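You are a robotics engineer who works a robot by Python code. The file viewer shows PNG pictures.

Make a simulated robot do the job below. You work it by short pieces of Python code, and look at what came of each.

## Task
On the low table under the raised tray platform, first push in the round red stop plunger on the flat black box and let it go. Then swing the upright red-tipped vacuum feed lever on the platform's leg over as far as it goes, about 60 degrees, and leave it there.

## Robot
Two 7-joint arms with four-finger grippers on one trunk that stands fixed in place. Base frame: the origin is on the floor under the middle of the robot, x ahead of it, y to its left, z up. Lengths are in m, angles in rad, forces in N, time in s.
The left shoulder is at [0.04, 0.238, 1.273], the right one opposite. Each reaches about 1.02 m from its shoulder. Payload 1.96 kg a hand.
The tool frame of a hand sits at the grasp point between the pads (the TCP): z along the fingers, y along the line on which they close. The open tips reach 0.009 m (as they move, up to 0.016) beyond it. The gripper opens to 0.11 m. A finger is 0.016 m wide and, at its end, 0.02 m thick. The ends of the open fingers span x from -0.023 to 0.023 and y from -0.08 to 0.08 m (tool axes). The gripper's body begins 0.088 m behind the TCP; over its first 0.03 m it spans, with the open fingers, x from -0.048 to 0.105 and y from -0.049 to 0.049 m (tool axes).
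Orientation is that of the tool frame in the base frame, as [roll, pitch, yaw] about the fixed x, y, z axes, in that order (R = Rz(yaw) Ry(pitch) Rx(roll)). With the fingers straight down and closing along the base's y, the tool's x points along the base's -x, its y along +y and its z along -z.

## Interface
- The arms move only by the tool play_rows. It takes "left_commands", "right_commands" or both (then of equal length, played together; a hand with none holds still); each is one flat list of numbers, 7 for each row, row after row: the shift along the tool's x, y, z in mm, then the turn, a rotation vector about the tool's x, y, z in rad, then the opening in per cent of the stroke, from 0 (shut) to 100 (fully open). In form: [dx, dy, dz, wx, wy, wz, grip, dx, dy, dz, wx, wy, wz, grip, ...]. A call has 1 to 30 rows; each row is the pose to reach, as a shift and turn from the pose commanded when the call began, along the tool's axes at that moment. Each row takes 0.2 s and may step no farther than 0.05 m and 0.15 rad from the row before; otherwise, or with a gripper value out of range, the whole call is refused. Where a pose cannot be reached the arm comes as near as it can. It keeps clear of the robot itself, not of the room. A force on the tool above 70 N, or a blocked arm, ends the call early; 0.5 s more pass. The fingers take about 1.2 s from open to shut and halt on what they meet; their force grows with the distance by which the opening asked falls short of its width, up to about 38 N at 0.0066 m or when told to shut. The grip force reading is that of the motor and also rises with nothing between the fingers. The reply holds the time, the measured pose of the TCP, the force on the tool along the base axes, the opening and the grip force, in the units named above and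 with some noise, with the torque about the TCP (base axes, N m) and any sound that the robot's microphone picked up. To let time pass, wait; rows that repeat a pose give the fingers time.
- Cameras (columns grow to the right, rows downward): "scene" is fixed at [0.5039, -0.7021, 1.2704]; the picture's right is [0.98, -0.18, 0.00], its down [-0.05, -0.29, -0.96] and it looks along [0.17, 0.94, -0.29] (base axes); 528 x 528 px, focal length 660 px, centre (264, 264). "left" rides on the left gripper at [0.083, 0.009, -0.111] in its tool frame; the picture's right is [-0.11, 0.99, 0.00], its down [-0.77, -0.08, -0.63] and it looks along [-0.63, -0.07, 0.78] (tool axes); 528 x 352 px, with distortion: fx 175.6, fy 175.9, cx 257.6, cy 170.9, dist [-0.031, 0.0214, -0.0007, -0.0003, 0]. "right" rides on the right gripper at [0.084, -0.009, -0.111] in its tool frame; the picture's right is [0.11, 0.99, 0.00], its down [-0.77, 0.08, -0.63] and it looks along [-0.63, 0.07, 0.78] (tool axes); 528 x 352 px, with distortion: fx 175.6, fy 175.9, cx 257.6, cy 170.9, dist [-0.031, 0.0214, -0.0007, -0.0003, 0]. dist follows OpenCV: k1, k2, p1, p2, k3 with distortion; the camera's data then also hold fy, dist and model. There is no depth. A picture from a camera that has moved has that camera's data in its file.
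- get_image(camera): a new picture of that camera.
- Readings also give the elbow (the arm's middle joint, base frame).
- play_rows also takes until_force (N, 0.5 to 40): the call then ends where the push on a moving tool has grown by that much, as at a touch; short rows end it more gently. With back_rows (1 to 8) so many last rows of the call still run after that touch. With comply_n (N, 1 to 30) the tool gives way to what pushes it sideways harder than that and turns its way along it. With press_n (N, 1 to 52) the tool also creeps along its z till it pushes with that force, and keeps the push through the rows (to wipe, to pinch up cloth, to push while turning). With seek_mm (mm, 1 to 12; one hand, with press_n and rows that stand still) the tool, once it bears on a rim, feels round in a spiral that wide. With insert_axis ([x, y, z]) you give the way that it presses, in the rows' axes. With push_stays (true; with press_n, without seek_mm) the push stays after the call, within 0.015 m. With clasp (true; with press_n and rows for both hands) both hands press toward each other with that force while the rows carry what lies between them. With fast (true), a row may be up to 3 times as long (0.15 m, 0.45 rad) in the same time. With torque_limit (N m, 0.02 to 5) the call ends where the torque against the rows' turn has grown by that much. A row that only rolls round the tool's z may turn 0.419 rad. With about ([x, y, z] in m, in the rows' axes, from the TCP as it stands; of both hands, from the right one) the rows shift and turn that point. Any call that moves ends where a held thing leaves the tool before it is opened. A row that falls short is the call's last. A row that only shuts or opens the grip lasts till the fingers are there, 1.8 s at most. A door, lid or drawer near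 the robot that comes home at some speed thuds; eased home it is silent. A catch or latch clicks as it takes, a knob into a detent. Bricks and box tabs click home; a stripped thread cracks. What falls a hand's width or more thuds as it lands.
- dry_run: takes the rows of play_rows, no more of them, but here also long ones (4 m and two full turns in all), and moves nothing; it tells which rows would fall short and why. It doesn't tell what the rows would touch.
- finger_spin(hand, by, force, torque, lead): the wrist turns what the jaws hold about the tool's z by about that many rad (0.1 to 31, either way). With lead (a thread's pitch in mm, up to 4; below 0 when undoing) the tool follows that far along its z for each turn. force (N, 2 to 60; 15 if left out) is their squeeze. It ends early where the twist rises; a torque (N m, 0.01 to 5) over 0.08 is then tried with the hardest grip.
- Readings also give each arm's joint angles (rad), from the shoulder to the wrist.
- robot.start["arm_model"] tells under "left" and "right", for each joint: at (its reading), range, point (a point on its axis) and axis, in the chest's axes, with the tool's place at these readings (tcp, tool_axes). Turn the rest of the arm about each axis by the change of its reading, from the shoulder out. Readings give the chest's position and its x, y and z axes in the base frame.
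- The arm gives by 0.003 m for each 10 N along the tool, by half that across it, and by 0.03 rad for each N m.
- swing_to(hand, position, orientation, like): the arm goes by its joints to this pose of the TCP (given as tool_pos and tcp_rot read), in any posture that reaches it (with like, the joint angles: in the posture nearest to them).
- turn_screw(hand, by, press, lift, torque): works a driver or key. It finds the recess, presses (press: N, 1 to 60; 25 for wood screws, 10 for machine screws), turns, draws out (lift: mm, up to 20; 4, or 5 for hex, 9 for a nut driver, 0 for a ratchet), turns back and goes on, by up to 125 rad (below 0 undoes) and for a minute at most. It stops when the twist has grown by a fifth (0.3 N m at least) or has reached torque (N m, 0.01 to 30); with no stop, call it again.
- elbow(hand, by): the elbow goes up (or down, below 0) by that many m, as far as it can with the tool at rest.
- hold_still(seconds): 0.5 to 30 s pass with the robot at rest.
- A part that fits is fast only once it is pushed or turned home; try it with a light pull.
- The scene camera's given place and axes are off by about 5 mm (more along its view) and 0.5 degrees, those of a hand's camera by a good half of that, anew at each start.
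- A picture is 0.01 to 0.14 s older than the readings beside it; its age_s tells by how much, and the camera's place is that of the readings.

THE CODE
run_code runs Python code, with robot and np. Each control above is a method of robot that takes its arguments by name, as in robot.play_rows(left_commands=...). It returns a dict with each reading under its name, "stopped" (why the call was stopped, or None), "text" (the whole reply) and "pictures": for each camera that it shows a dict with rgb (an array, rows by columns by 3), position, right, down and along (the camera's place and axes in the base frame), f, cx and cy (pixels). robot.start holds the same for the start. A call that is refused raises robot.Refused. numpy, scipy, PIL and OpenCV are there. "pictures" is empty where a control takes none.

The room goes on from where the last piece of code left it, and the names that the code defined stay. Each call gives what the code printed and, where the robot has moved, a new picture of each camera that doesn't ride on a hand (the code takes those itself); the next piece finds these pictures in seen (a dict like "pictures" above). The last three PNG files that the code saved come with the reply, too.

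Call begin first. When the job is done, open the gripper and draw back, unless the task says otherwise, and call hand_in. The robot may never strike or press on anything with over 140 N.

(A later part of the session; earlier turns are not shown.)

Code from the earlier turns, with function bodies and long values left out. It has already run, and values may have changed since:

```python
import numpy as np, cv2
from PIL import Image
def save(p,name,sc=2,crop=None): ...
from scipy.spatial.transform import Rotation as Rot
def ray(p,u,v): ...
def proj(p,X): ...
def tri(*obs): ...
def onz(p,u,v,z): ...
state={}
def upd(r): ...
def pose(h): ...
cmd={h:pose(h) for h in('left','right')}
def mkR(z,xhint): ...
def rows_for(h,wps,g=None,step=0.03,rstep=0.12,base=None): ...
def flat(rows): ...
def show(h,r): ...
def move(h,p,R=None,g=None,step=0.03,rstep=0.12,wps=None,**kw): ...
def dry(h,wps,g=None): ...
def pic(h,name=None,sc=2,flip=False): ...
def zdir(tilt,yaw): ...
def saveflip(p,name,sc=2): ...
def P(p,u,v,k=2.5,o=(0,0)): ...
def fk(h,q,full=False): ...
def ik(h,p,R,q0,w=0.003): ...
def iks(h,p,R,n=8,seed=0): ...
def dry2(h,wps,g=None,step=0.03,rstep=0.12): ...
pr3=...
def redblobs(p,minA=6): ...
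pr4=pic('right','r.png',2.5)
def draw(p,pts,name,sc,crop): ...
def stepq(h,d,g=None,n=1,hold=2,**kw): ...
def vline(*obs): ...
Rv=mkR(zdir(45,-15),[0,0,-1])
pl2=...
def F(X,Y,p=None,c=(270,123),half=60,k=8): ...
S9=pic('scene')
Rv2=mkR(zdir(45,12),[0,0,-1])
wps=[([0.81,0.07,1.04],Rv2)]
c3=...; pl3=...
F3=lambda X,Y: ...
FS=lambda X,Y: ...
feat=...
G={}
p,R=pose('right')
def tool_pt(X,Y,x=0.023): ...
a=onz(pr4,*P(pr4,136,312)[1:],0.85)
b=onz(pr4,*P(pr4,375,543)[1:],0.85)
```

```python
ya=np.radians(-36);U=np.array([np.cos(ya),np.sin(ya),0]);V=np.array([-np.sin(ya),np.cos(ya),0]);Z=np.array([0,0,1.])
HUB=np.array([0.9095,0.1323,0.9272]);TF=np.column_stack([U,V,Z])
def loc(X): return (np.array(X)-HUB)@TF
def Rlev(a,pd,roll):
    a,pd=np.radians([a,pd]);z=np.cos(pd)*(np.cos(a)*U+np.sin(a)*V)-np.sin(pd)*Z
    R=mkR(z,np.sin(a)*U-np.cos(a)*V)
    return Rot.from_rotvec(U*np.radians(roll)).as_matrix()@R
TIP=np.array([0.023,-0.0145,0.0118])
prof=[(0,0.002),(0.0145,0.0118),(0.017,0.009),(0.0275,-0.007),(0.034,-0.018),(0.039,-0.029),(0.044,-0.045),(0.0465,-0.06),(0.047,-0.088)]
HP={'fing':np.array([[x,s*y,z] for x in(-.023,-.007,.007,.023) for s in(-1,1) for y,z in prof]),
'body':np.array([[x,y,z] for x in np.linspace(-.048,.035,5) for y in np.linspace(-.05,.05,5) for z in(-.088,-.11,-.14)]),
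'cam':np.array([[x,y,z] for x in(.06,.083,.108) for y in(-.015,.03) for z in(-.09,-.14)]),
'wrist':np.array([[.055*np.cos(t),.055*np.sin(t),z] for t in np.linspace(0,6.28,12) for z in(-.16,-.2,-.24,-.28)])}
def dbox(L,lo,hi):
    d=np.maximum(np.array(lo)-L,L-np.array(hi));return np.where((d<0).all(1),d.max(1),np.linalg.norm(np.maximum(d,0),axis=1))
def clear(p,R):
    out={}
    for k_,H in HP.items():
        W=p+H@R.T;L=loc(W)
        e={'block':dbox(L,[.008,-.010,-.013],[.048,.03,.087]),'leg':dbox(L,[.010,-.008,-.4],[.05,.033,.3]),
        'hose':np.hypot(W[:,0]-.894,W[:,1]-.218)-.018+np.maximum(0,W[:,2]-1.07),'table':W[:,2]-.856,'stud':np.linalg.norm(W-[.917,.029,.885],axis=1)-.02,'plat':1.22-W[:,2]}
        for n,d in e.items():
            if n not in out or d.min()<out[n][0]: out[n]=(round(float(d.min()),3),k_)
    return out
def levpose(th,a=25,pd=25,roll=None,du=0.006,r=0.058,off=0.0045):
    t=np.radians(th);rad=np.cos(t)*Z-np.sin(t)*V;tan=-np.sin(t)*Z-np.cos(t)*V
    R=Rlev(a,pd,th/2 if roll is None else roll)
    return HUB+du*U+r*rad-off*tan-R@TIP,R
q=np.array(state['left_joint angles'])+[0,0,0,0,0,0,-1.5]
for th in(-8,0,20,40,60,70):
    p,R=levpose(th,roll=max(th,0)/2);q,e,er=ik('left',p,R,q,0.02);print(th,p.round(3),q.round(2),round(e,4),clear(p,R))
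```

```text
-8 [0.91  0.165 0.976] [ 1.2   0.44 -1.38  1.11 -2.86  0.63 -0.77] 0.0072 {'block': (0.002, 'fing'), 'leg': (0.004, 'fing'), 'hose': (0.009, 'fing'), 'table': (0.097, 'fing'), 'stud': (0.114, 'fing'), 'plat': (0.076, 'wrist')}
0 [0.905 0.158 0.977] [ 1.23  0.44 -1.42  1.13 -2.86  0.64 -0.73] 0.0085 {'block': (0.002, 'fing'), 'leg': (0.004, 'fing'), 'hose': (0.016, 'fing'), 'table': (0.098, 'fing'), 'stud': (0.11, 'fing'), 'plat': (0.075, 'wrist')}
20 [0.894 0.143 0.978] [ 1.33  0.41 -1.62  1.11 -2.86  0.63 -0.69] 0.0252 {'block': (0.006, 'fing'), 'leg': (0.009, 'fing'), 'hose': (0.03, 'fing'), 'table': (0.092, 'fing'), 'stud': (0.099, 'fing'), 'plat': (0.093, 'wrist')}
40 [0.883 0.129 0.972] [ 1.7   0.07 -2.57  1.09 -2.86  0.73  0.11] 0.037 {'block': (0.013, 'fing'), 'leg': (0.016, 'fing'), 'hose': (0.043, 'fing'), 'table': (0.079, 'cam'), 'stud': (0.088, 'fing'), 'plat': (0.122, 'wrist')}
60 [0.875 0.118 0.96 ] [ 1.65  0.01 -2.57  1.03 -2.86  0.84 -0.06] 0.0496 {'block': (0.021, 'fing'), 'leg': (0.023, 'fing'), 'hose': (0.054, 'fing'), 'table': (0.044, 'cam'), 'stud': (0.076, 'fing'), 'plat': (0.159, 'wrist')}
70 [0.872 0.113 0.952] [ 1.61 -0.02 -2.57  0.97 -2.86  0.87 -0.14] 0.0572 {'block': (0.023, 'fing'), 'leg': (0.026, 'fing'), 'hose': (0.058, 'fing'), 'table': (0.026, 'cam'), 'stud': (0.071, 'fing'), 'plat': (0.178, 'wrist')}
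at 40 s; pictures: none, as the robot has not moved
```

```python
for a,pd in((25,25),(28,38),(30,45)):
    for th,roll in((0,0),(65,0),(65,25)):
        p,R=levpose(th,a,pd,roll);print('a',a,'pd',pd,'th',th,'roll',roll,clear(p,R));iks('left',p,R,n=7)
```

```text
a 25 pd 25 th 0 roll 0 {'block': (0.002, 'fing'), 'leg': (0.004, 'fing'), 'hose': (0.016, 'fing'), 'table': (0.098, 'fing'), 'stud': (0.11, 'fing'), 'plat': (0.075, 'wrist')}
   [ 0.81  0.14 -0.38  1.18  0.47 -0.9   1.96] elbow [0.38 0.29 0.99] wrist [0.7  0.2  1.07]
   [ 1.57  0.36 -2.21  1.18  0.27 -0.57 -2.57] elbow [0.46 0.37 1.25] wrist [0.7  0.2  1.07]
a 25 pd 25 th 65 roll 0 {'block': (0.02, 'fing'), 'leg': (0.023, 'fing'), 'hose': (0.066, 'body'), 'table': (0.068, 'fing'), 'stud': (0.068, 'fing'), 'plat': (0.105, 'wrist')}
   [ 0.72  0.09 -0.4   1.27  0.36 -0.92  2.05] elbow [0.35 0.26 0.96] wrist [0.67 0.15 1.04]
   [ 0.72 -0.39  0.41  1.27  2.86  0.97 -2.42] elbow [0.34 0.08 0.98] wrist [0.67 0.15 1.05]
   [ 1.51  0.34 -2.14  1.27  0.28 -0.74 -2.56] elbow [0.46 0.36 1.23] wrist [0.67 0.15 1.04]
a 25 pd 25 th 65 roll 25 {'block': (0.022, 'fing'), 'leg': (0.024, 'fing'), 'hose': (0.058, 'fing'), 'table': (0.05, 'cam'), 'stud': (0.072, 'fing'), 'plat': (0.152, 'wrist')}
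   [ 0.66  0.07 -0.44  1.26 -0.12 -0.7   1.97] elbow [0.34 0.25 0.94] wrist [0.65 0.13 1.  ]
   [ 0.9   0.32 -1.06  1.26  2.59  0.87 -0.91] elbow [0.39 0.35 1.02] wrist [0.65 0.13 1.  ]
   [ 1.44  0.31 -2.12  1.26  0.14 -1.06 -2.67] elbow [0.46 0.34 1.2 ] wrist [0.65 0.13 1.  ]
a 28 pd 38 th 0 roll 0 {'block': (0.002, 'fing'), 'leg': (0.004, 'fing'), 'hose': (0.011, 'body'), 'table': (0.106, 'fing'), 'stud': (0.112, 'fing'), 'plat': (0.024, 'wrist')}
   [ 1.46  0.39 -1.81  1.12 -2.56  0.74 -0.65] elbow [0.46 0.38 1.22] wrist [0.72 0.18 1.12]
   [ 0.91  0.12 -0.4   1.12  0.58 -1.23  2.11] elbow [0.41 0.28 1.03] wrist [0.72 0.18 1.12]
   [ 0.87 -0.12  0.06  1.12  2.77  1.28 -2.07] elbow [0.4  0.19 1.01] wrist [0.72 0.18 1.12]
   [ 1.72  0.24 -2.44  1.12  0.9  -0.43 -2.94] elbow [0.47 0.32 1.31] wrist [0.72 0.18 1.12]
a 28 pd 38 th 65 roll 0 {'block': (0.021, 'fing'), 'leg': (0.024, 'fing'), 'hose': (0.058, 'body'), 'table': (0.077, 'fing'), 'stud': (0.073, 'fing'), 'plat': (0.053, 'wrist')}
   [ 1.44  0.36 -1.85  1.22 -2.74  0.83 -0.47] elbow [0.46 0.37 1.21] wrist [0.69 0.14 1.09]
   [ 0.82  0.07 -0.42  1.22  0.49 -1.26  2.19] elbow [0.38 0.25 0.99] wrist [0.69 0.14 1.09]
   [ 0.77 -0.1  -0.13  1.22  2.78  1.28 -1.9 ] elbow [0.37 0.19 0.98] wrist [0.69 0.14 1.09]
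   [ 1.64  0.26 -2.28  1.22  0.8  -0.64 -2.85] elbow [0.47 0.33 1.28] wrist [0.69 0.14 1.09]
a 28 pd 38 th 65 roll 25 {'block': (0.023, 'fing'), 'leg': (0.026, 'fing'), 'hose': (0.061, 'fing'), 'table': (0.071, 'fing'), 'stud': (0.075, 'fing'), 'plat': (0.102, 'wrist')}
   [ 0.74  0.04 -0.49  1.26  0.01 -1.08  2.13] elbow [0.36 0.24 0.97] wrist [0.66 0.1  1.05]
   [ 0.76  0.08 -0.57  1.26  2.59  1.1  -1.53] elbow [0.37 0.26 0.97] wrist [0.66 0.1  1.05]
   [ 1.53  0.24 -2.17  1.26  0.56 -1.09 -2.82] elbow [0.47 0.32 1.24] wrist [0.66 0.1  1.05]
a 30 pd 45 th 0 roll 0 {'block': (0.002, 'fing'), 'leg': (0.004, 'fing'), 'hose': (0.011, 'body'), 'table': (0.109, 'fing'), 'stud': (0.114, 'fing'), 'plat': (0.0, 'wrist')}
   [ 1.51  0.35 -1.85  1.05 -2.34  0.82 -0.82] elbow [0.47 0.36 1.24] wrist [0.74 0.17 1.14]
   [ 0.97  0.1  -0.42  1.05  0.65 -1.38  2.19] elbow [0.42 0.27 1.05] wrist [0.74 0.17 1.14]
   [ 0.93 -0.14  0.08  1.05  2.66  1.42 -2.08] elbow [0.41 0.18 1.04] wrist [0.74 0.17 1.14]
a 30 pd 45 th 65 roll 0 {'block': (0.022, 'fing'), 'leg': (0.025, 'fing'), 'hose': (0.054, 'body'), 'table': (0.079, 'fing'), 'stud': (0.075, 'fing'), 'plat': (0.03, 'wrist')}
   [ 1.5   0.32 -1.9   1.16 -2.5   0.87 -0.61] elbow [0.47 0.35 1.23] wrist [0.71 0.13 1.12]
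   [ 0.88  0.05 -0.43  1.16  0.57 -1.43  2.27] elbow [0.4  0.25 1.01] wrist [0.71 0.13 1.11]
   [ 0.83 -0.12 -0.1   1.16  2.68  1.44 -1.94] elbow [0.39 0.18 1.  ] wrist [0.71 0.13 1.12]
   [ 1.74  0.16 -2.48  1.17  1.15 -0.52 -3.  ] elbow [0.48 0.29 1.32] wrist [0.71 0.13 1.11]
a 30 pd 45 th 65 roll 25 {'block': (0.024, 'fing'), 'leg': (0.027, 'fing'), 'hose': (0.062, 'fing'), 'table': (0.076, 'fing'), 'stud': (0.076, 'fing'), 'plat': (0.078, 'wrist')}
   [ 1.65  0.14 -2.37  1.23 -2.86  1.03 -0.19] elbow [0.48 0.28 1.28] wrist [0.67 0.08 1.07]
   [ 0.79  0.02 -0.51  1.23  0.08 -1.27  2.21] elbow [0.37 0.23 0.98] wrist [0.67 0.08 1.07]
   [ 0.79  0.02 -0.5   1.23  2.52  1.27 -1.64] elbow [0.37 0.23 0.98] wrist [0.67 0.08 1.07]
   [ 1.55  0.21 -2.16  1.23  0.78 -1.12 -2.92] elbow [0.48 0.3  1.25] wrist [0.67 0.08 1.07]
at 40 s; pictures: none, as the robot has not moved
```

```python
A_,PD=27,36
lp=lambda th,**k: levpose(th,A_,PD,0,**k)
pS,RL=lp(0,off=0.0095)
print(pS,clear(pS,RL))
wps=[([0.75,0.13,1.05],cmd['left'][1])]
move('left',None,wps=wps)
move('left',*cmd['left'],g=0)
wps=[(pS-0.12*RL[:,2]+[0,0,-0.01],RL),(pS-0.05*RL[:,2],RL)]
full=wps+[(pS,RL)]+[lp(t) for t in(0,20,40,60,72)]
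if dry2('left',full,step=0.05,rstep=0.149):
    move('left',None,wps=wps,step=0.02)
    pl4=pic('left','l.png',2.5);S10=pic('scene');save(S10,'s.png',6,(350,190,500,340))
```

```text
[0.90568923 0.16200244 0.98040512] {'block': (0.002, 'fing'), 'leg': (0.004, 'fing'), 'hose': (0.007, 'body'), 'table': (0.105, 'fing'), 'stud': (0.115, 'fing'), 'plat': (0.031, 'wrist')}
left stopped: None | t 40.7 pos [0.7511, 0.1309, 1.0474] rot [3.135, 0.771, -2.939] F [-0.2, 0.0, 0.1] T [0.01, 0.06, 0.01] w 0.1101 elbow [0.4537, 0.3901, 1.3275] q [1.733, 0.417, -1.979, 1.689, -2.698, 1.452, -1.836]
  > left joints allow a turn about the tool's z of: [1.571, -5.061]
left stopped: None | t 42.5 pos [0.7511, 0.1312, 1.0474] rot [3.133, 0.771, -2.939] F [0.3, 0.1, 0.7] T [0.05, -0.04, -0.01] w 0.0 elbow [0.4537, 0.3901, 1.3275] q [1.733, 0.417, -1.981, 1.688, -2.697, 1.452, -1.836]
  > left joints allow a turn about the tool's z of: [1.571, -5.061]
18 rows: every row is in reach
  (cmd reset to measured)
left stopped: None | t 46.1 pos [0.8644, 0.1699, 1.0041] rot [-2.215, -0.003, -1.732] F [-0.1, 0.2, -0.2] T [-0.01, 0.03, 0.0] w 0.0 elbow [0.4257, 0.429, 1.1606] q [1.272, 0.511, -1.395, 1.344, -2.791, 1.0, -0.906]
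  > left joints allow a turn about the tool's z of: [3.316, -4.014]
at 46 s; pictures: scene, l.png, s.png
```

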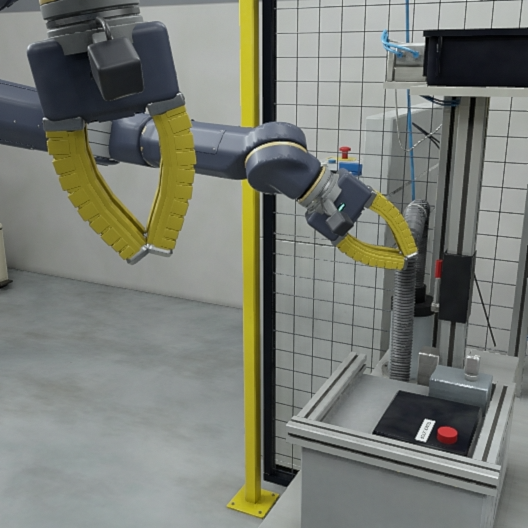

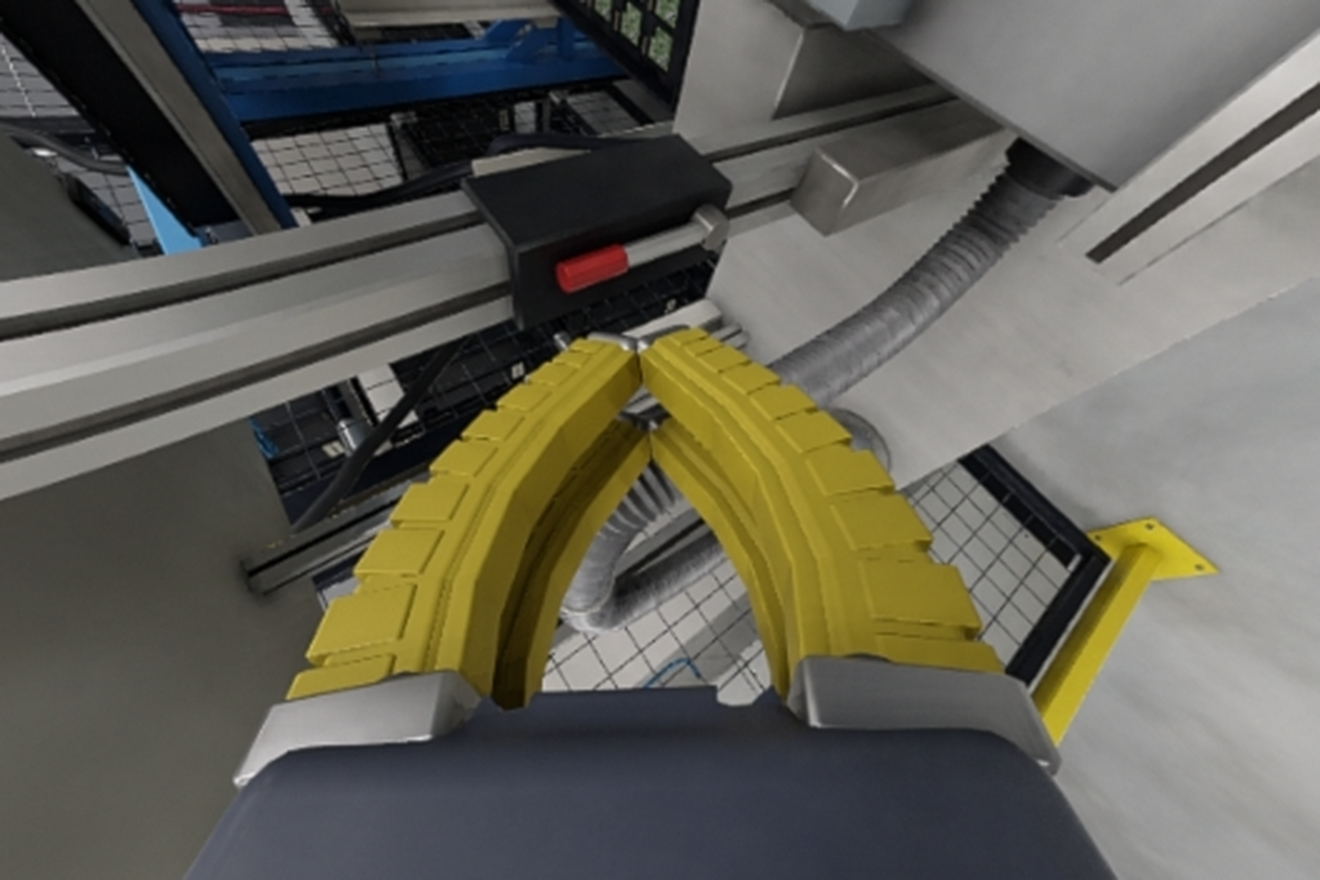

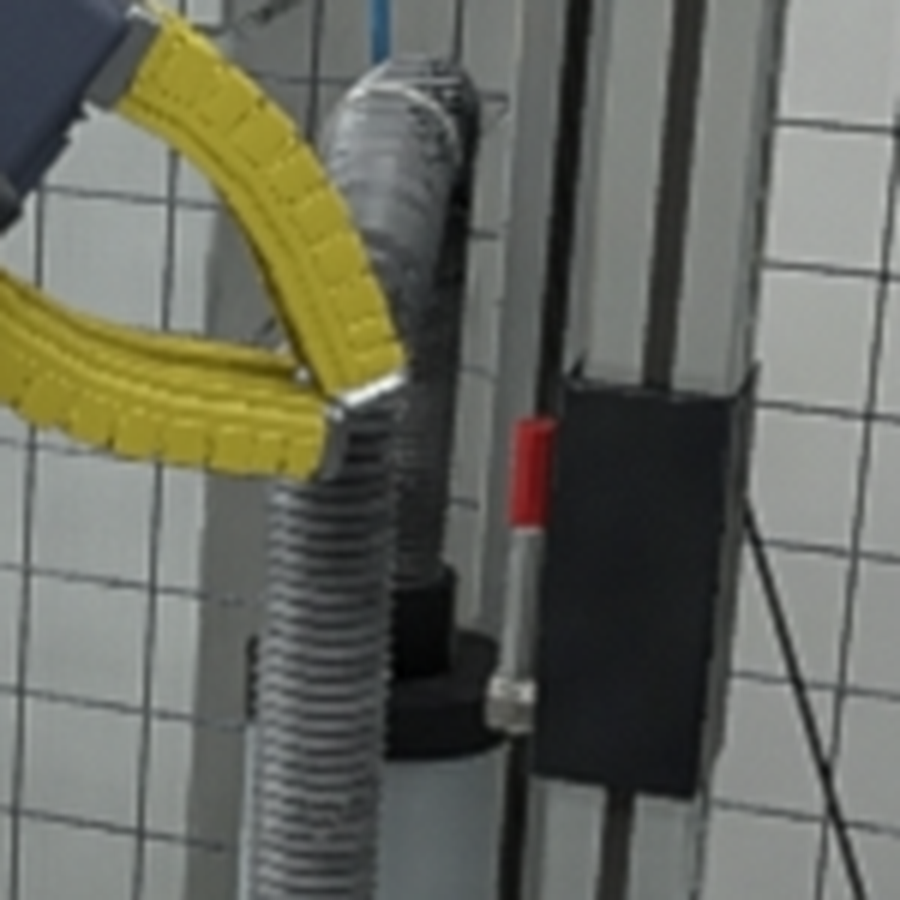

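```python
new={'redtop':(564,277),'redbot':(623,260),'blk_tr':(513,249),'blk_br':(731,183),'blk_tl':(519,330),'blk_backtop':(466,180)}
for k_,uv in new.items():
    a,b,c_=feat[k_]
    obs=[F(*a),F3(*b),P(pl4,*uv)]
    X=tri(*obs);print(k_,X,loc(X[0]).round(4))
    if c_:
        X=tri(*obs,FS(*c_));print('    +scene',X,loc(X[0]).round(4))
p,R=pose('left')
pts=[(p+R@TIP,(0,255,255)),(p+R@[.023,0,.002],(0,255,255)),(p+R@[.023,.0145,.0118],(0,255,255))]+[(HUB+Z*r,(0,255,0)) for r in(0,0.045,0.072)]
draw(S10,pts,'s.png',9,(385,235,465,325));draw(pl4,pts,'l.png',8,(190,60,310,170))
print(loc(p+R@TIP))
```

```text
redtop (array([0.9101, 0.1318, 0.9975]), [0.0015, 0.0006, 0.0019]) [ 0.0008 -0.0001  0.0703]
    +scene (array([0.9065, 0.1318, 0.9999]), [0.0016, 0.0018, 0.0028, 0.0038]) [-0.0021 -0.0022  0.0727]
redbot (array([0.9097, 0.1325, 0.9713]), [0.0007, 0.0007, 0.0011]) [0.     0.0003 0.0441]
    +scene (array([0.9065, 0.1325, 0.9739]), [0.0015, 0.0017, 0.0017, 0.0032]) [-0.0025 -0.0016  0.0467]
blk_tr (array([0.9093, 0.1189, 1.0117]), [0.0011, 0.0004, 0.0014]) [ 0.0077 -0.011   0.0845]
    +scene (array([0.9071, 0.119 , 1.0129]), [0.0011, 0.0007, 0.002, 0.0019]) [ 0.0059 -0.0122  0.0857]
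blk_br (array([0.9081, 0.1183, 0.9135]), [0.0016, 0.0007, 0.0021]) [ 0.0071 -0.0121 -0.0137]
    +scene (array([0.9055, 0.1184, 0.9166]), [0.0021, 0.0011, 0.0026, 0.0029]) [ 0.0049 -0.0136 -0.0106]
blk_tl (array([0.9323, 0.1497, 1.0123]), [0.0011, 0.0001, 0.001]) [0.0082 0.0275 0.0851]
blk_backtop (array([0.9416, 0.0956, 1.01  ]), [0.001, 0.0007, 0.0017]) [ 0.0475 -0.0108  0.0828]
    +scene (array([0.9367, 0.0963, 1.0126]), [0.0017, 0.002, 0.0029, 0.0047]) [ 0.0432 -0.0131  0.0854]
[-0.03203683 -0.00844386  0.08147623]
at 46 s; pictures: s.png, l.png
```

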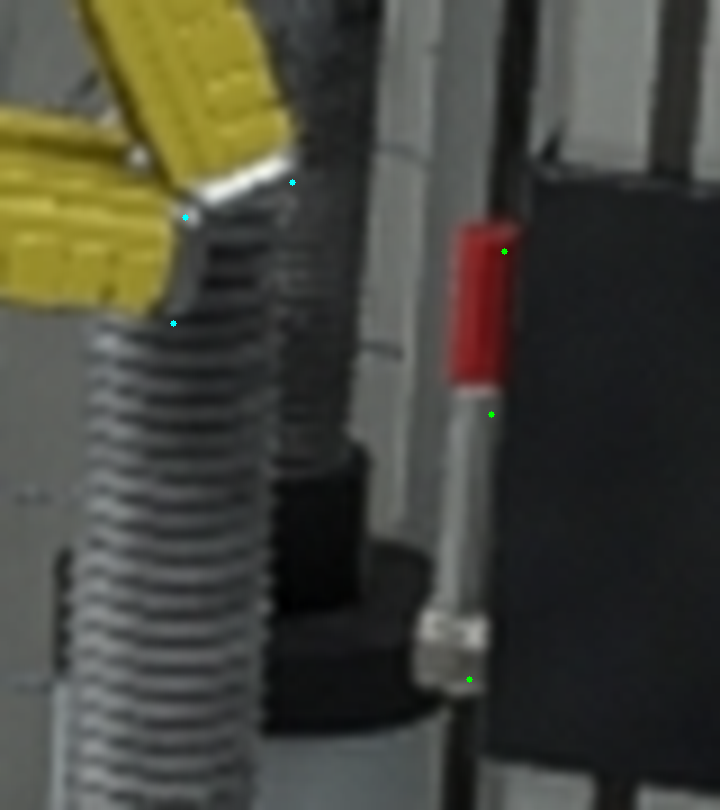

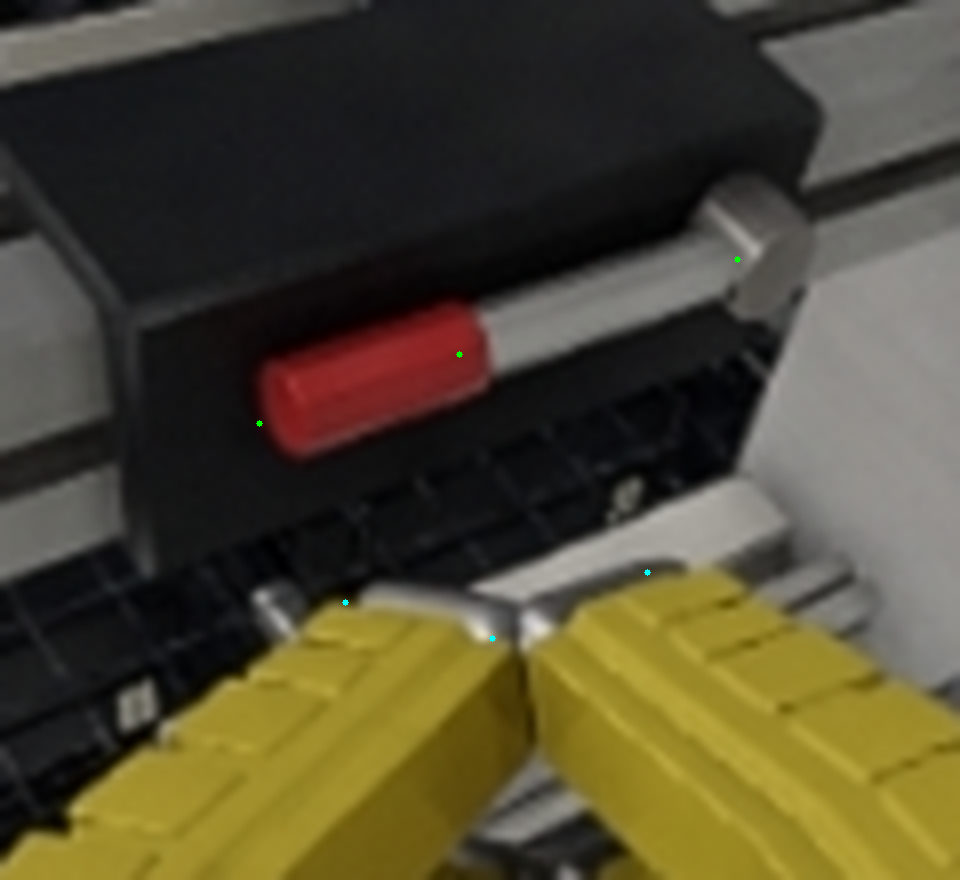

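```python
HUB=np.array([0.9095,0.1323,0.9272])-0.0015*U-0.001*V
cmd['left']=pose('left')
p1,_=lp(0,off=0.0095,du=-0.010,r=0.059);p2,_=lp(0,off=0.0095,du=0.005,r=0.059)
move('left',p1,RL,step=0.005,until_force=2.5)
p,R=pose('left');print('tip',loc(p+R@TIP).round(4),clear(p,R))
move('left',p2,RL,step=0.002,until_force=2.0)
p,R=pose('left');print('tip',loc(p+R@TIP).round(4),clear(p,R))
def look():
    global pl5,S11
    pl5=pic('left');S11=pic('scene');p,R=pose('left')
    pts=[(p+R@TIP,(0,255,255))]
    draw(S11,pts,'s.png',9,(385,235,485,335));draw(pl5,pts,'l.png',5,(160,50,360,230))
look()
```

```text
left stopped: None | t 47.9 pos [0.8898, 0.1698, 0.9817] rot [-2.198, 0.006, -1.725] F [0.6, 0.2, -0.1] T [-0.01, 0.04, -0.03] w 0.0 elbow [0.4316, 0.4026, 1.1462] q [1.244, 0.454, -1.382, 1.206, -2.786, 0.908, -0.916]
  > left joints allow a turn about the tool's z of: [3.316, -4.014]
tip [-0.0099  0.0075  0.0592] {'block': (0.018, 'fing'), 'leg': (0.02, 'fing'), 'hose': (0.007, 'fing'), 'table': (0.107, 'fing'), 'stud': (0.124, 'fing'), 'plat': (0.03, 'wrist')}
  (cmd reset to measured)
left stopped: stopped in row 8 (left hand): the force on the tool changed by as much as was asked; the commanded pose now lies on the row's line, as far along as the tool got | t 50.4 pos [0.9039, 0.1626, 0.9811] rot [-2.198, 0.006, -1.725] F [-0.5, 0.6, 0.1] T [-0.01, 0.03, -0.03] w 0.0 elbow [0.4381, 0.3826, 1.1473] q [1.253, 0.414, -1.379, 1.133, -2.756, 0.88, -0.941]
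  > left joints allow a turn about the tool's z of: [3.316, -4.189]
  > stopped in row 8 (left hand): the force on the tool changed by as much as was asked; the commanded pose now lies on the row's line, as far along as the tool got
tip [0.0057 0.01   0.0586] {'block': (0.002, 'fing'), 'leg': (0.004, 'fing'), 'hose': (0.01, 'body'), 'table': (0.106, 'fing'), 'stud': (0.116, 'fing'), 'plat': (0.03, 'wrist')}
at 50 s; pictures: scene, s.png, l.png
```

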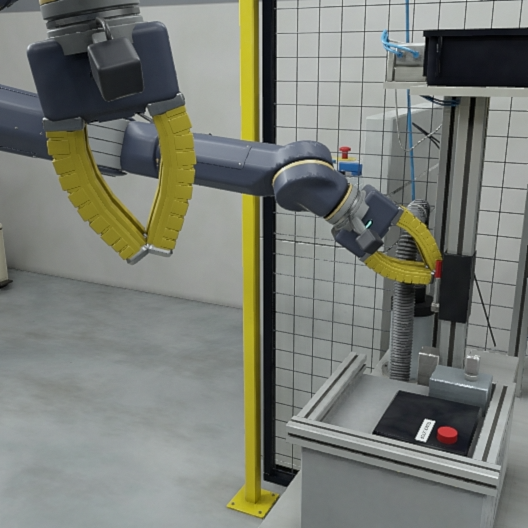

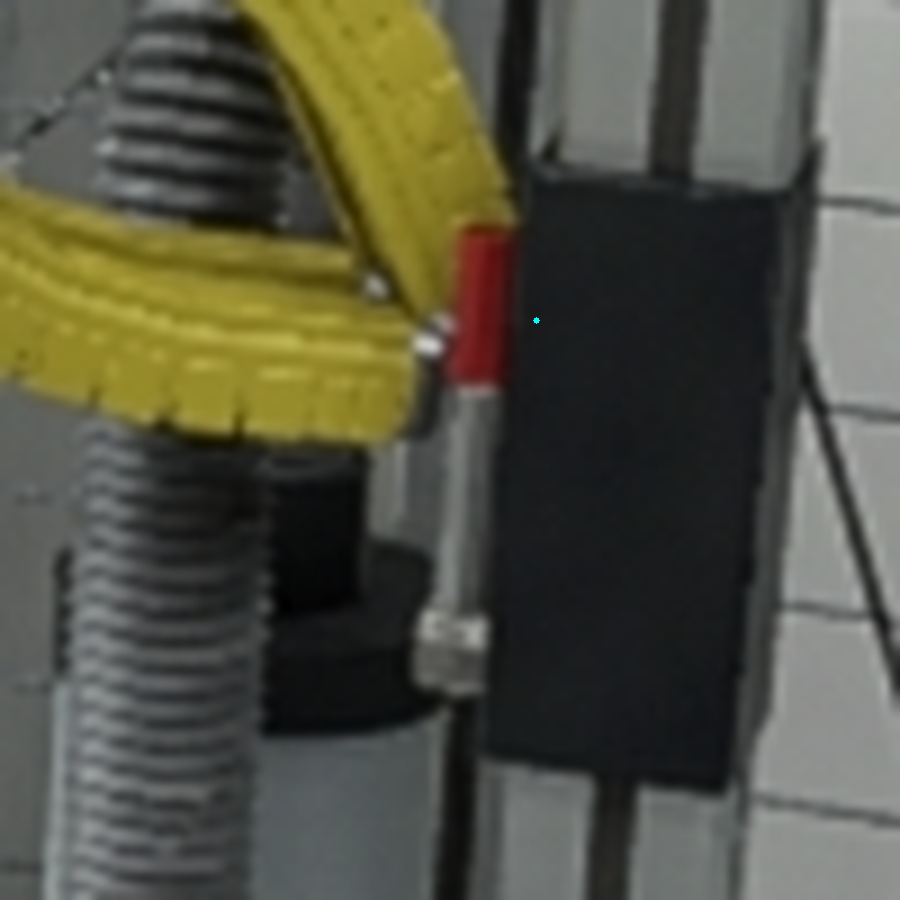

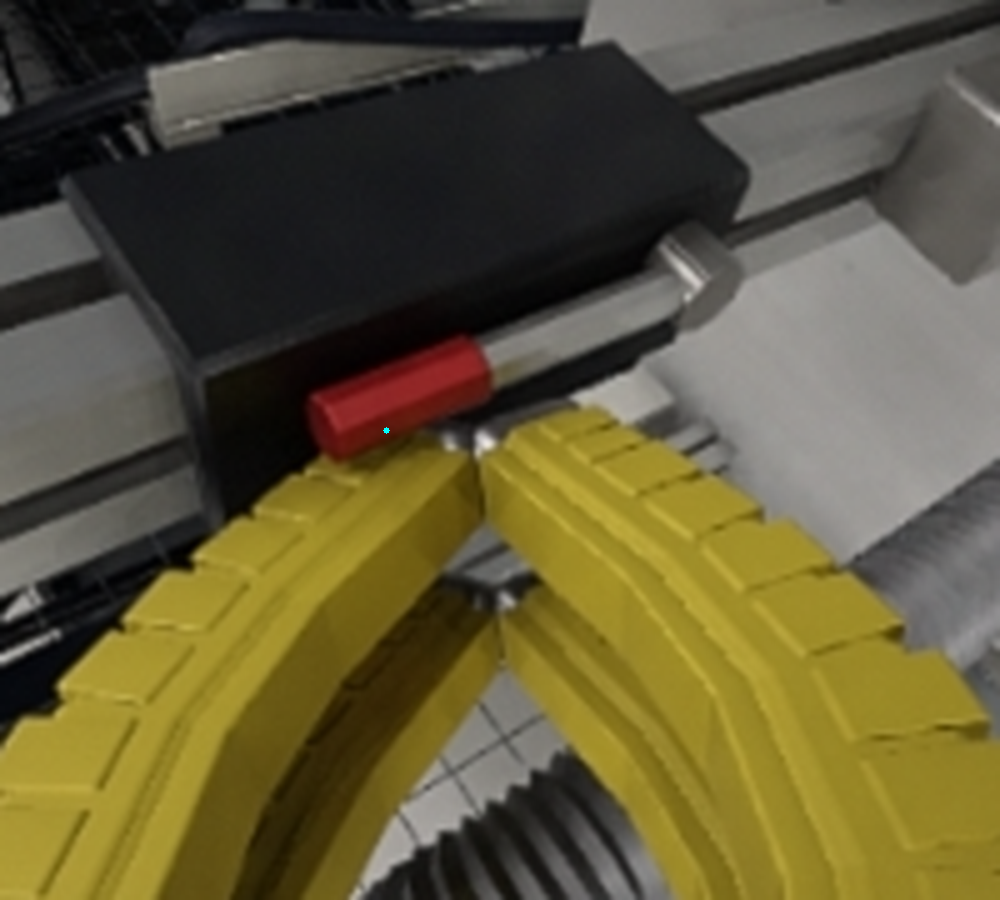

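```python
def tipinfo():
    p,R=pose('left');L=loc(p+R@TIP);print('tip',L.round(4),'ang',round(np.degrees(np.arctan2(-L[1],L[2])),1),'F(u,v,z)',(np.array(state['left_contact_force'])@TF).round(1))
cmd['left']=(cmd['left'][0],RL)
wps=[lp(0,off=0.008,du=0.0045,r=0.059)]+[lp(t,du=0.0045,r=0.059) for t in(0,3,6,9,12)]
move('left',None,wps=wps,step=0.002,until_force=5.0);tipinfo();look()
```

```text
left stopped: None | t 53.1 pos [0.8909, 0.1473, 0.9826] rot [-2.198, 0.004, -1.725] F [-0.4, 0.1, 0.4] T [-0.05, -0.03, 0.04] w 0.0 elbow [0.4357, 0.3846, 1.1488] q [1.25, 0.415, -1.386, 1.189, -2.808, 0.927, -0.901]
  > left joints allow a turn about the tool's z of: [3.316, -4.014]
tip [ 0.0042 -0.01    0.0601] ang 9.5 F(u,v,z) [-0.4 -0.2  0.4]
at 53 s; pictures: scene, s.png, l.png
```

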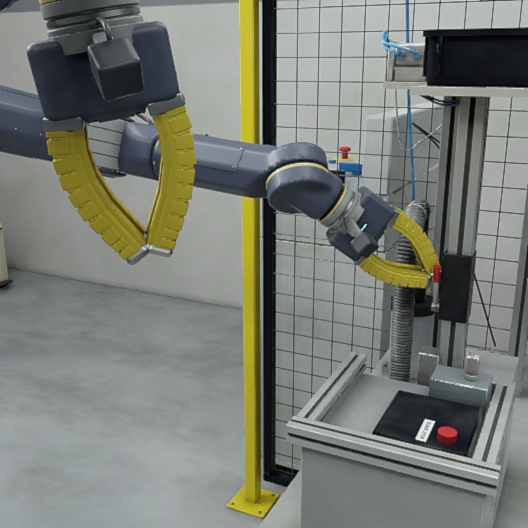

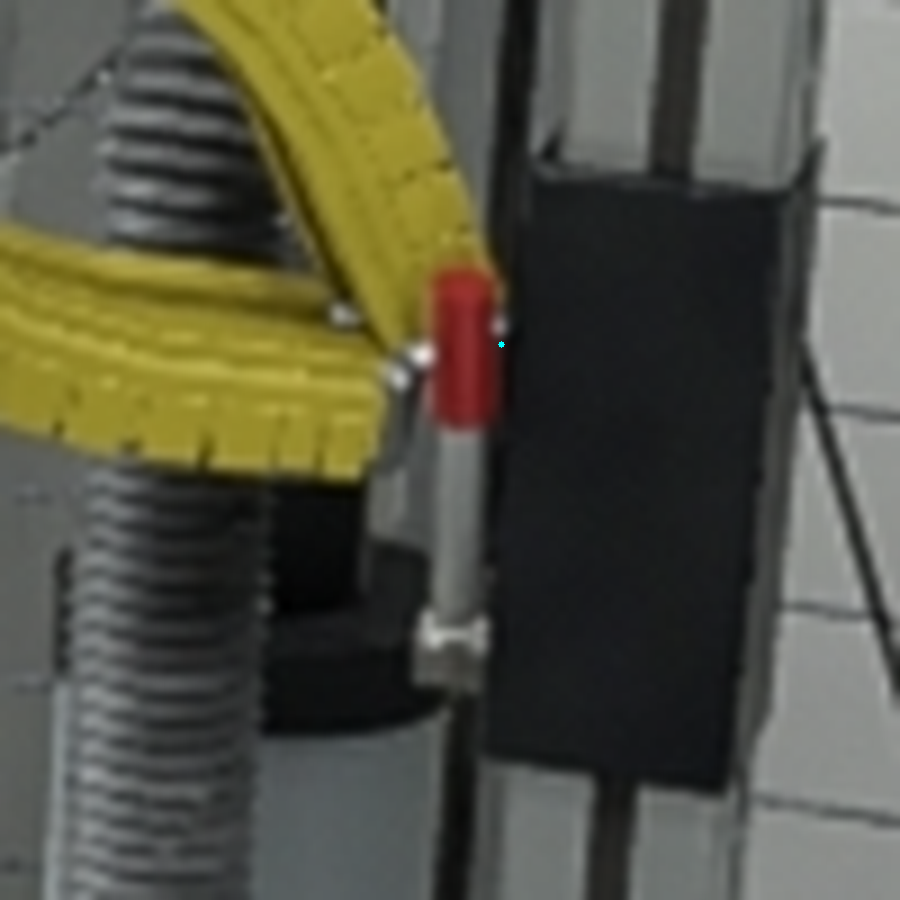

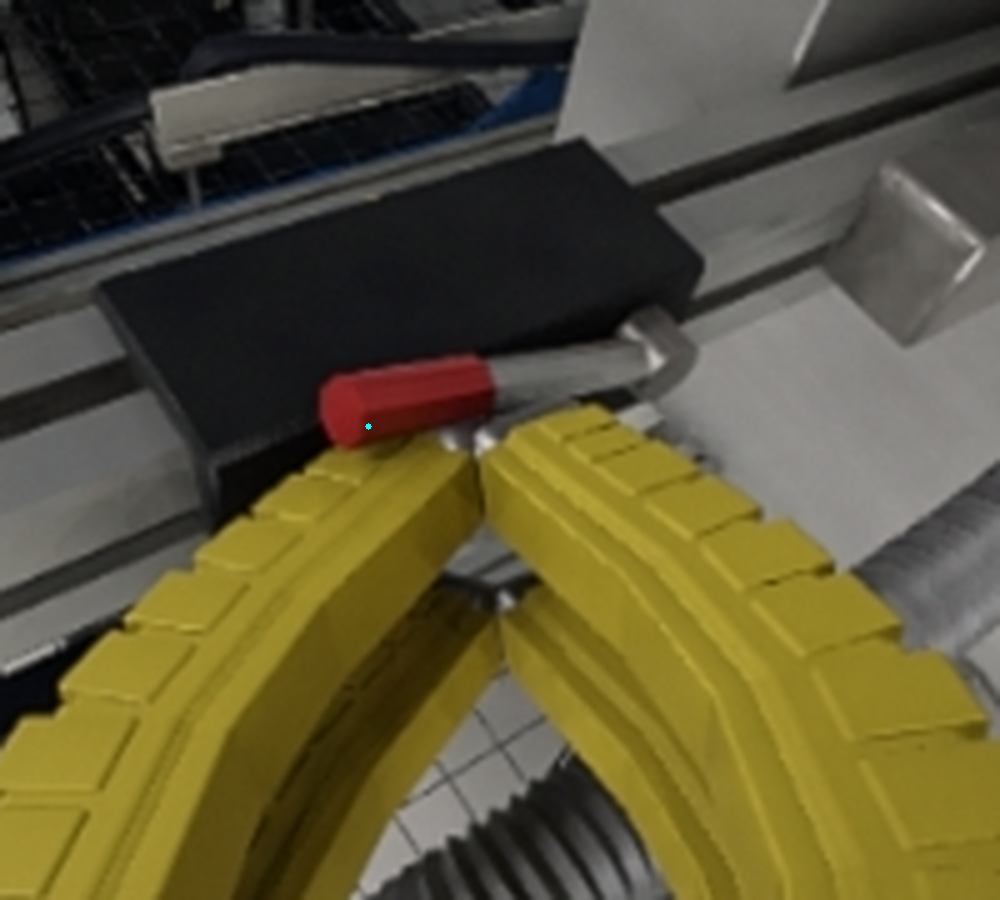

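```python
wps=[lp(t,du=min(0.006,0.0045+0.0001*(t-12)),r=0.058) for t in range(14,41,2)]
move('left',None,wps=wps,step=0.003,until_force=5.0);tipinfo();look()
```

```text
left stopped: None | t 56.2 pos [0.8777, 0.126, 0.9708] rot [-2.198, 0.006, -1.723] F [0.9, 1.1, 0.4] T [-0.02, 0.03, 0.01] w 0.0 elbow [0.4399, 0.3828, 1.1442] q [1.243, 0.403, -1.421, 1.234, -2.871, 0.96, -0.826]
  > left joints allow a turn about the tool's z of: [3.316, -3.84]
tip [ 0.0061 -0.035   0.0483] ang 35.9 F(u,v,z) [0.1 1.4 0.4]
at 56 s; pictures: scene, s.png, l.png
```

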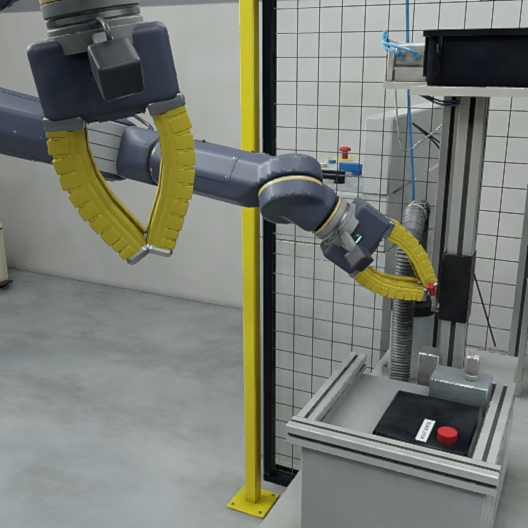

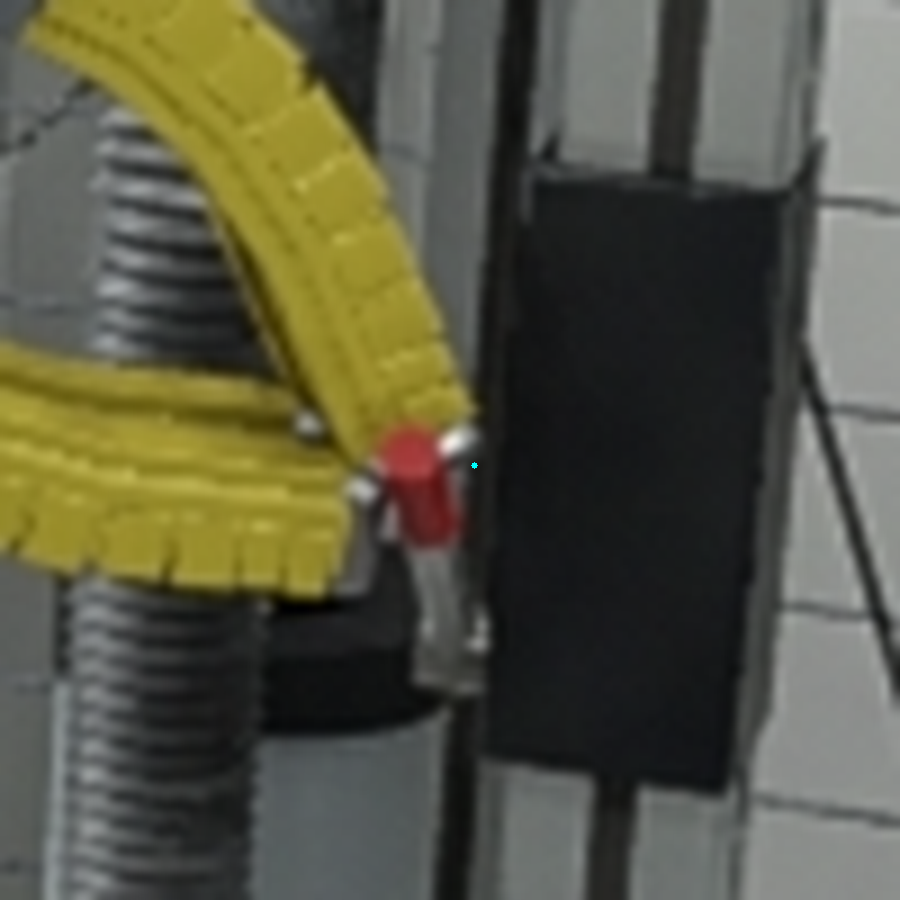

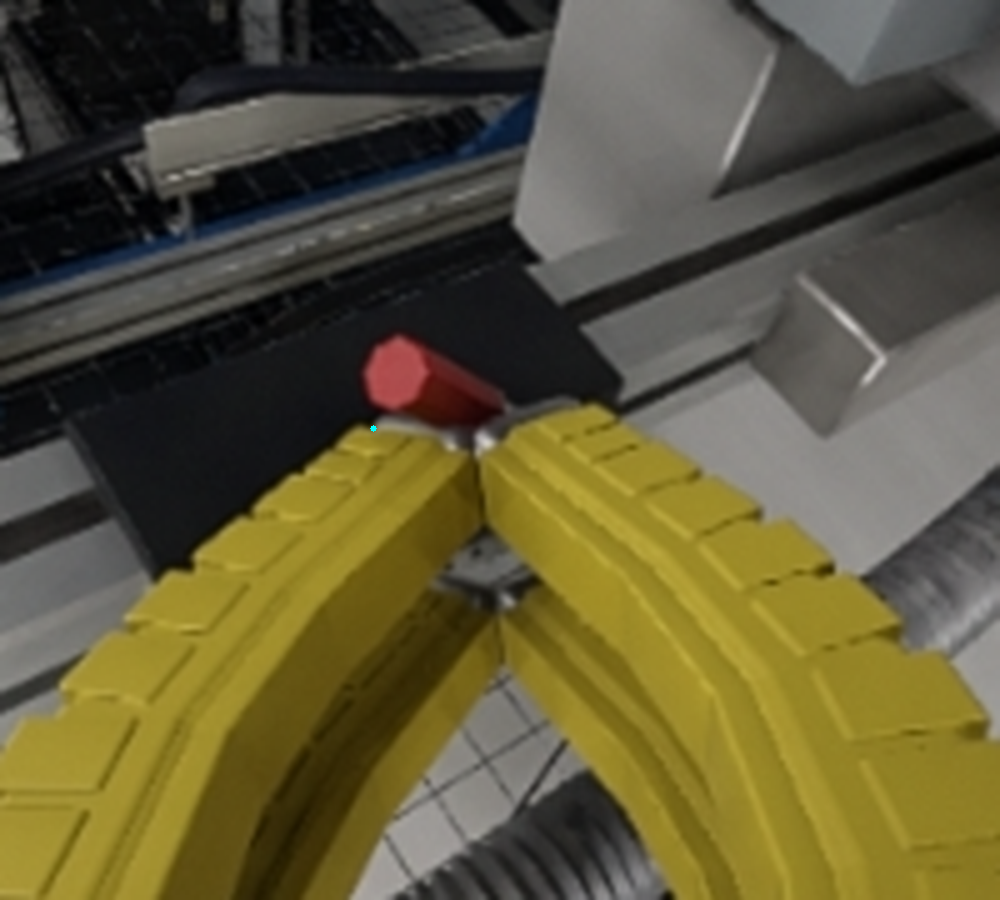

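```python
if dry2('left',[lp(t,du=0.006,r=0.058) for t in range(42,76,2)],step=0.003):
    for t in range(43,74,3):
        p,_=lp(t,du=0.006,r=0.058)
        r=stepq('left',p-cmd['left'][0],n=2)
        tipinfo()
        if np.linalg.norm(r['left_contact_force'])>5.5 or r['stopped']: break
    look()
```

```text
17 rows: every row is in reach
57.1 [0.8772, 0.1229, 0.9678] [-0.9, -0.2, 0.0] None []
tip [ 0.0075 -0.0378  0.0453] ang 39.9 F(u,v,z) [-0.6 -0.7  0. ]
58.0 [0.8747, 0.122, 0.9668] [0.6, 0.1, 0.1] None ['heard: click']
tip [ 0.006  -0.04    0.0443] ang 42.1 F(u,v,z) [0.4 0.4 0.1]
58.9 [0.8734, 0.1199, 0.9646] [-0.2, 0.5, -0.3] None []
tip [ 0.0062 -0.0425  0.0421] ang 45.3 F(u,v,z) [-0.5  0.3 -0.3]
59.8 [0.8716, 0.1185, 0.9626] [0.2, -0.4, -0.1] None []
tip [ 0.0055 -0.0447  0.0401] ang 48.1 F(u,v,z) [ 0.4 -0.2 -0.1]
60.7 [0.8703, 0.1193, 0.9626] [2.3, 2.0, 3.3] None []
tip [ 0.004  -0.0447  0.0401] ang 48.1 F(u,v,z) [0.7 3.  3.3]
61.6 [0.8702, 0.1191, 0.9622] [2.8, 5.4, 5.8] None []
tip [ 0.0041 -0.0449  0.0399] ang 48.4 F(u,v,z) [-0.9  6.   5.8]
at 62 s; pictures: scene, s.png, l.png
```

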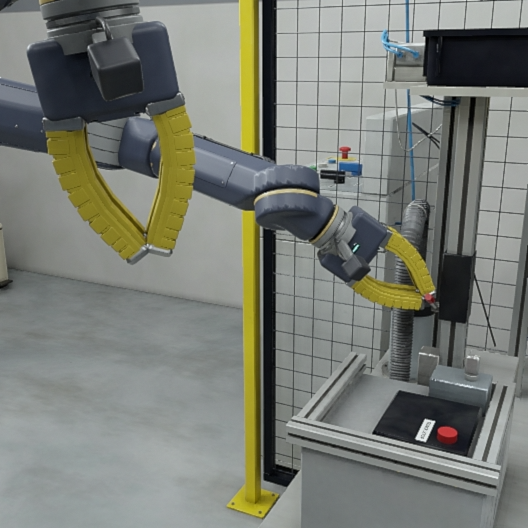

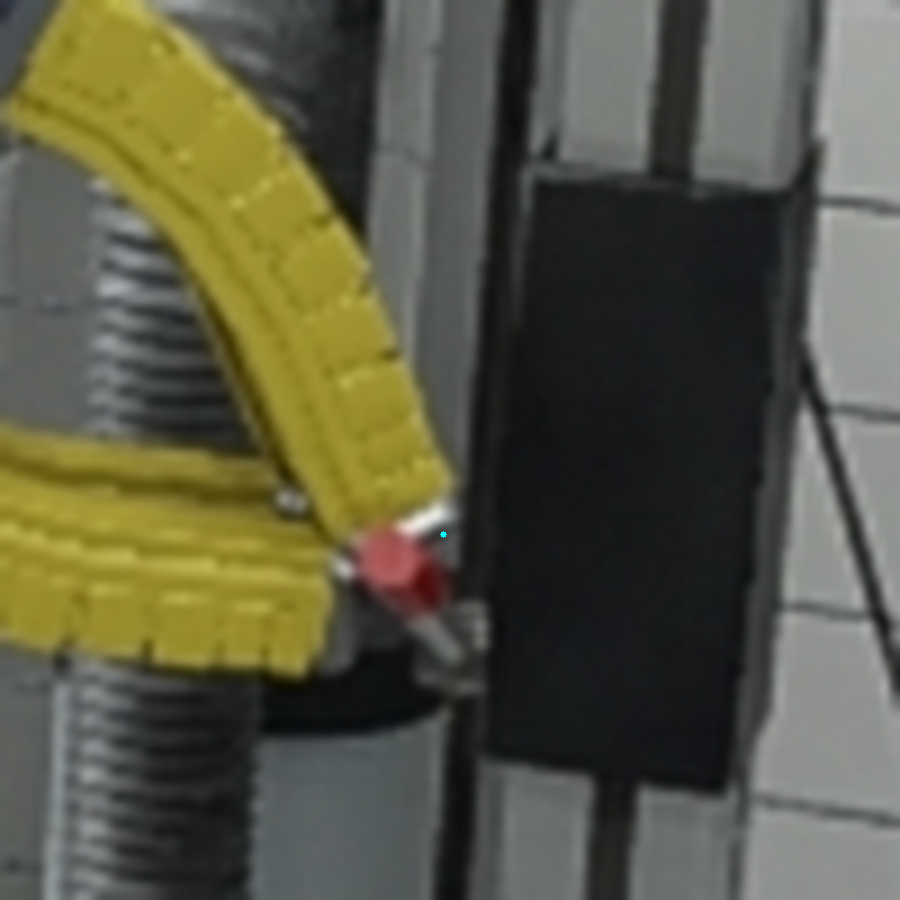

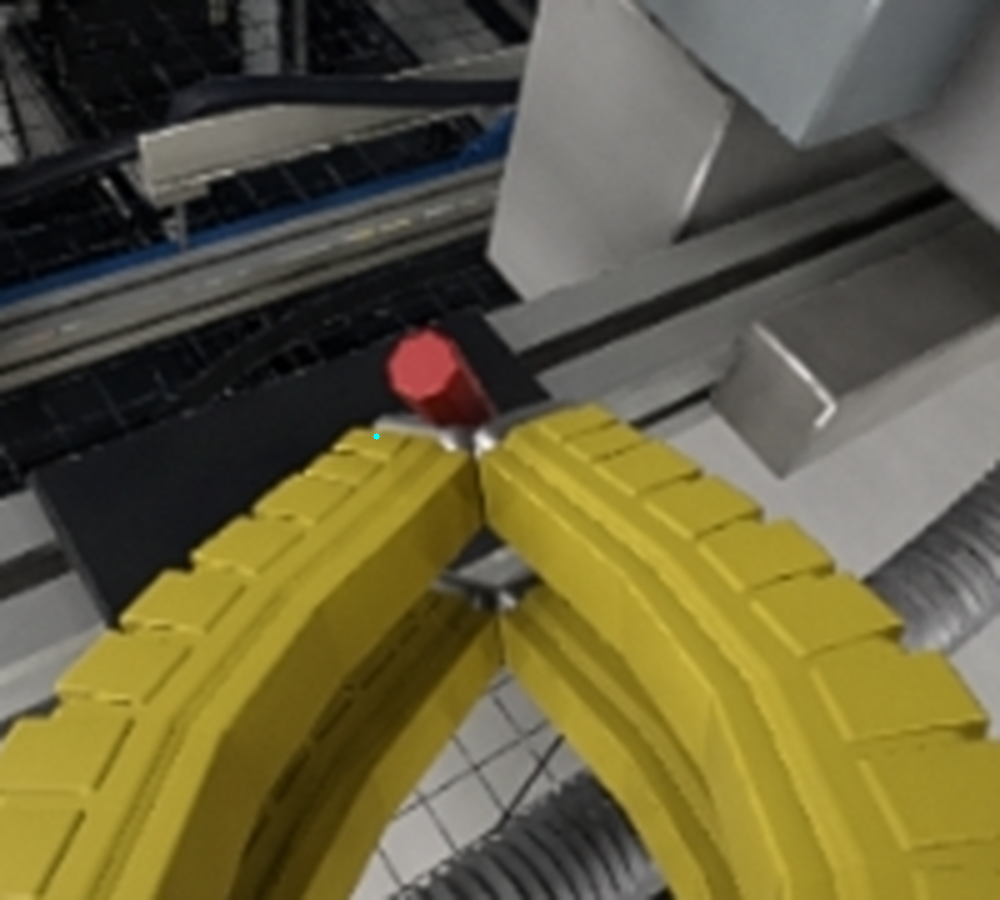

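```python
pb,_=lp(42,du=0.004,r=0.061)
move('left',pb,RL,step=0.003);tipinfo()
wps=[(pb-0.03*RL[:,2]+0.005*Z,RL),(pb-0.09*RL[:,2],RL)]
if dry2('left',wps,step=0.01): move('left',None,wps=wps,step=0.01)
pl6=pic('left');S12=pic('scene')
wps=[([0.77,0.165,1.05],RL),([0.77,0.17,1.05],mkR(zdir(45,-15),[0,0,-1]))]
if dry2('left',wps): move('left',None,wps=wps)
pl7=pic('left');saveflip(pl7,'l.png',2.5)
c7=proj(pl7,HUB+[0,-.02,.03]).astype(int);print(c7)
a=pl7['rgb'][c7[1]-50:c7[1]+50,c7[0]-50:c7[0]+50][::-1,::-1]
Image.fromarray(a).resize((a.shape[1]*9,a.shape[0]*9),Image.LANCZOS).save('l2.png')
def onplane(p,u,v):
    o,d=ray(p,u,v);return loc(o+d*((HUB+0.001*U-o)@U)/(d@U))
for nm,pp in(('before',pl2),('pl6',pl6),('after',pl7)):
    for c,st in redblobs(pp):
        L=onplane(pp,*c)
        if np.linalg.norm(L)<0.09: print(nm,c,L.round(4),'r',np.linalg.norm(L[1:]).round(4),'angle',np.degrees(np.arctan2(-L[1],L[2])).round(1))
```

```text
left stopped: None | t 63.2 pos [0.8751, 0.1244, 0.9727] rot [-2.198, 0.005, -1.725] F [0.2, 0.6, 0.0] T [0.02, 0.04, 0.02] w 0.0 elbow [0.445, 0.3871, 1.1721] q [1.321, 0.412, -1.573, 1.25, -2.831, 0.918, -0.698]
  > left joints allow a turn about the tool's z of: [3.316, -3.84]
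tip [ 0.0049 -0.0378  0.0502] ang 37.0 F(u,v,z) [-0.2  0.6  0. ]
10 rows: every row is in reach
left stopped: None | t 65.7 pos [0.8009, 0.1361, 1.0267] rot [-2.198, 0.004, -1.724] F [0.4, -0.5, -0.5] T [-0.02, -0.03, 0.02] w 0.0 elbow [0.4359, 0.4364, 1.2645] q [1.574, 0.536, -1.881, 1.62, -2.866, 1.03, -0.393]
  > left joints allow a turn about the tool's z of: [3.316, -3.491]
16 rows: every row is in reach
left stopped: None | t 69.3 pos [0.7685, 0.1684, 1.0522] rot [-3.14, 0.783, 2.885] F [-0.5, -0.3, -0.5] T [-0.03, 0.0, -0.01] w 0.0 elbow [0.4181, 0.4465, 1.3738] q [1.88, 0.546, -2.231, 1.684, -2.438, 0.74, -1.96]
  > left joints allow a turn about the tool's z of: [1.396, -5.934]
[249 122]
before [271.2 137.1] [0.001  0.0013 0.0585] r 0.0585 angle -1.3
pl6 [259.7  84.8] [ 0.001  -0.0517  0.0296] r 0.0596 angle 60.2
after [230.5 119.2] [ 0.001  -0.0499  0.0298] r 0.0581 angle 59.1
at 69 s; pictures: scene, l.png, l2.png
```

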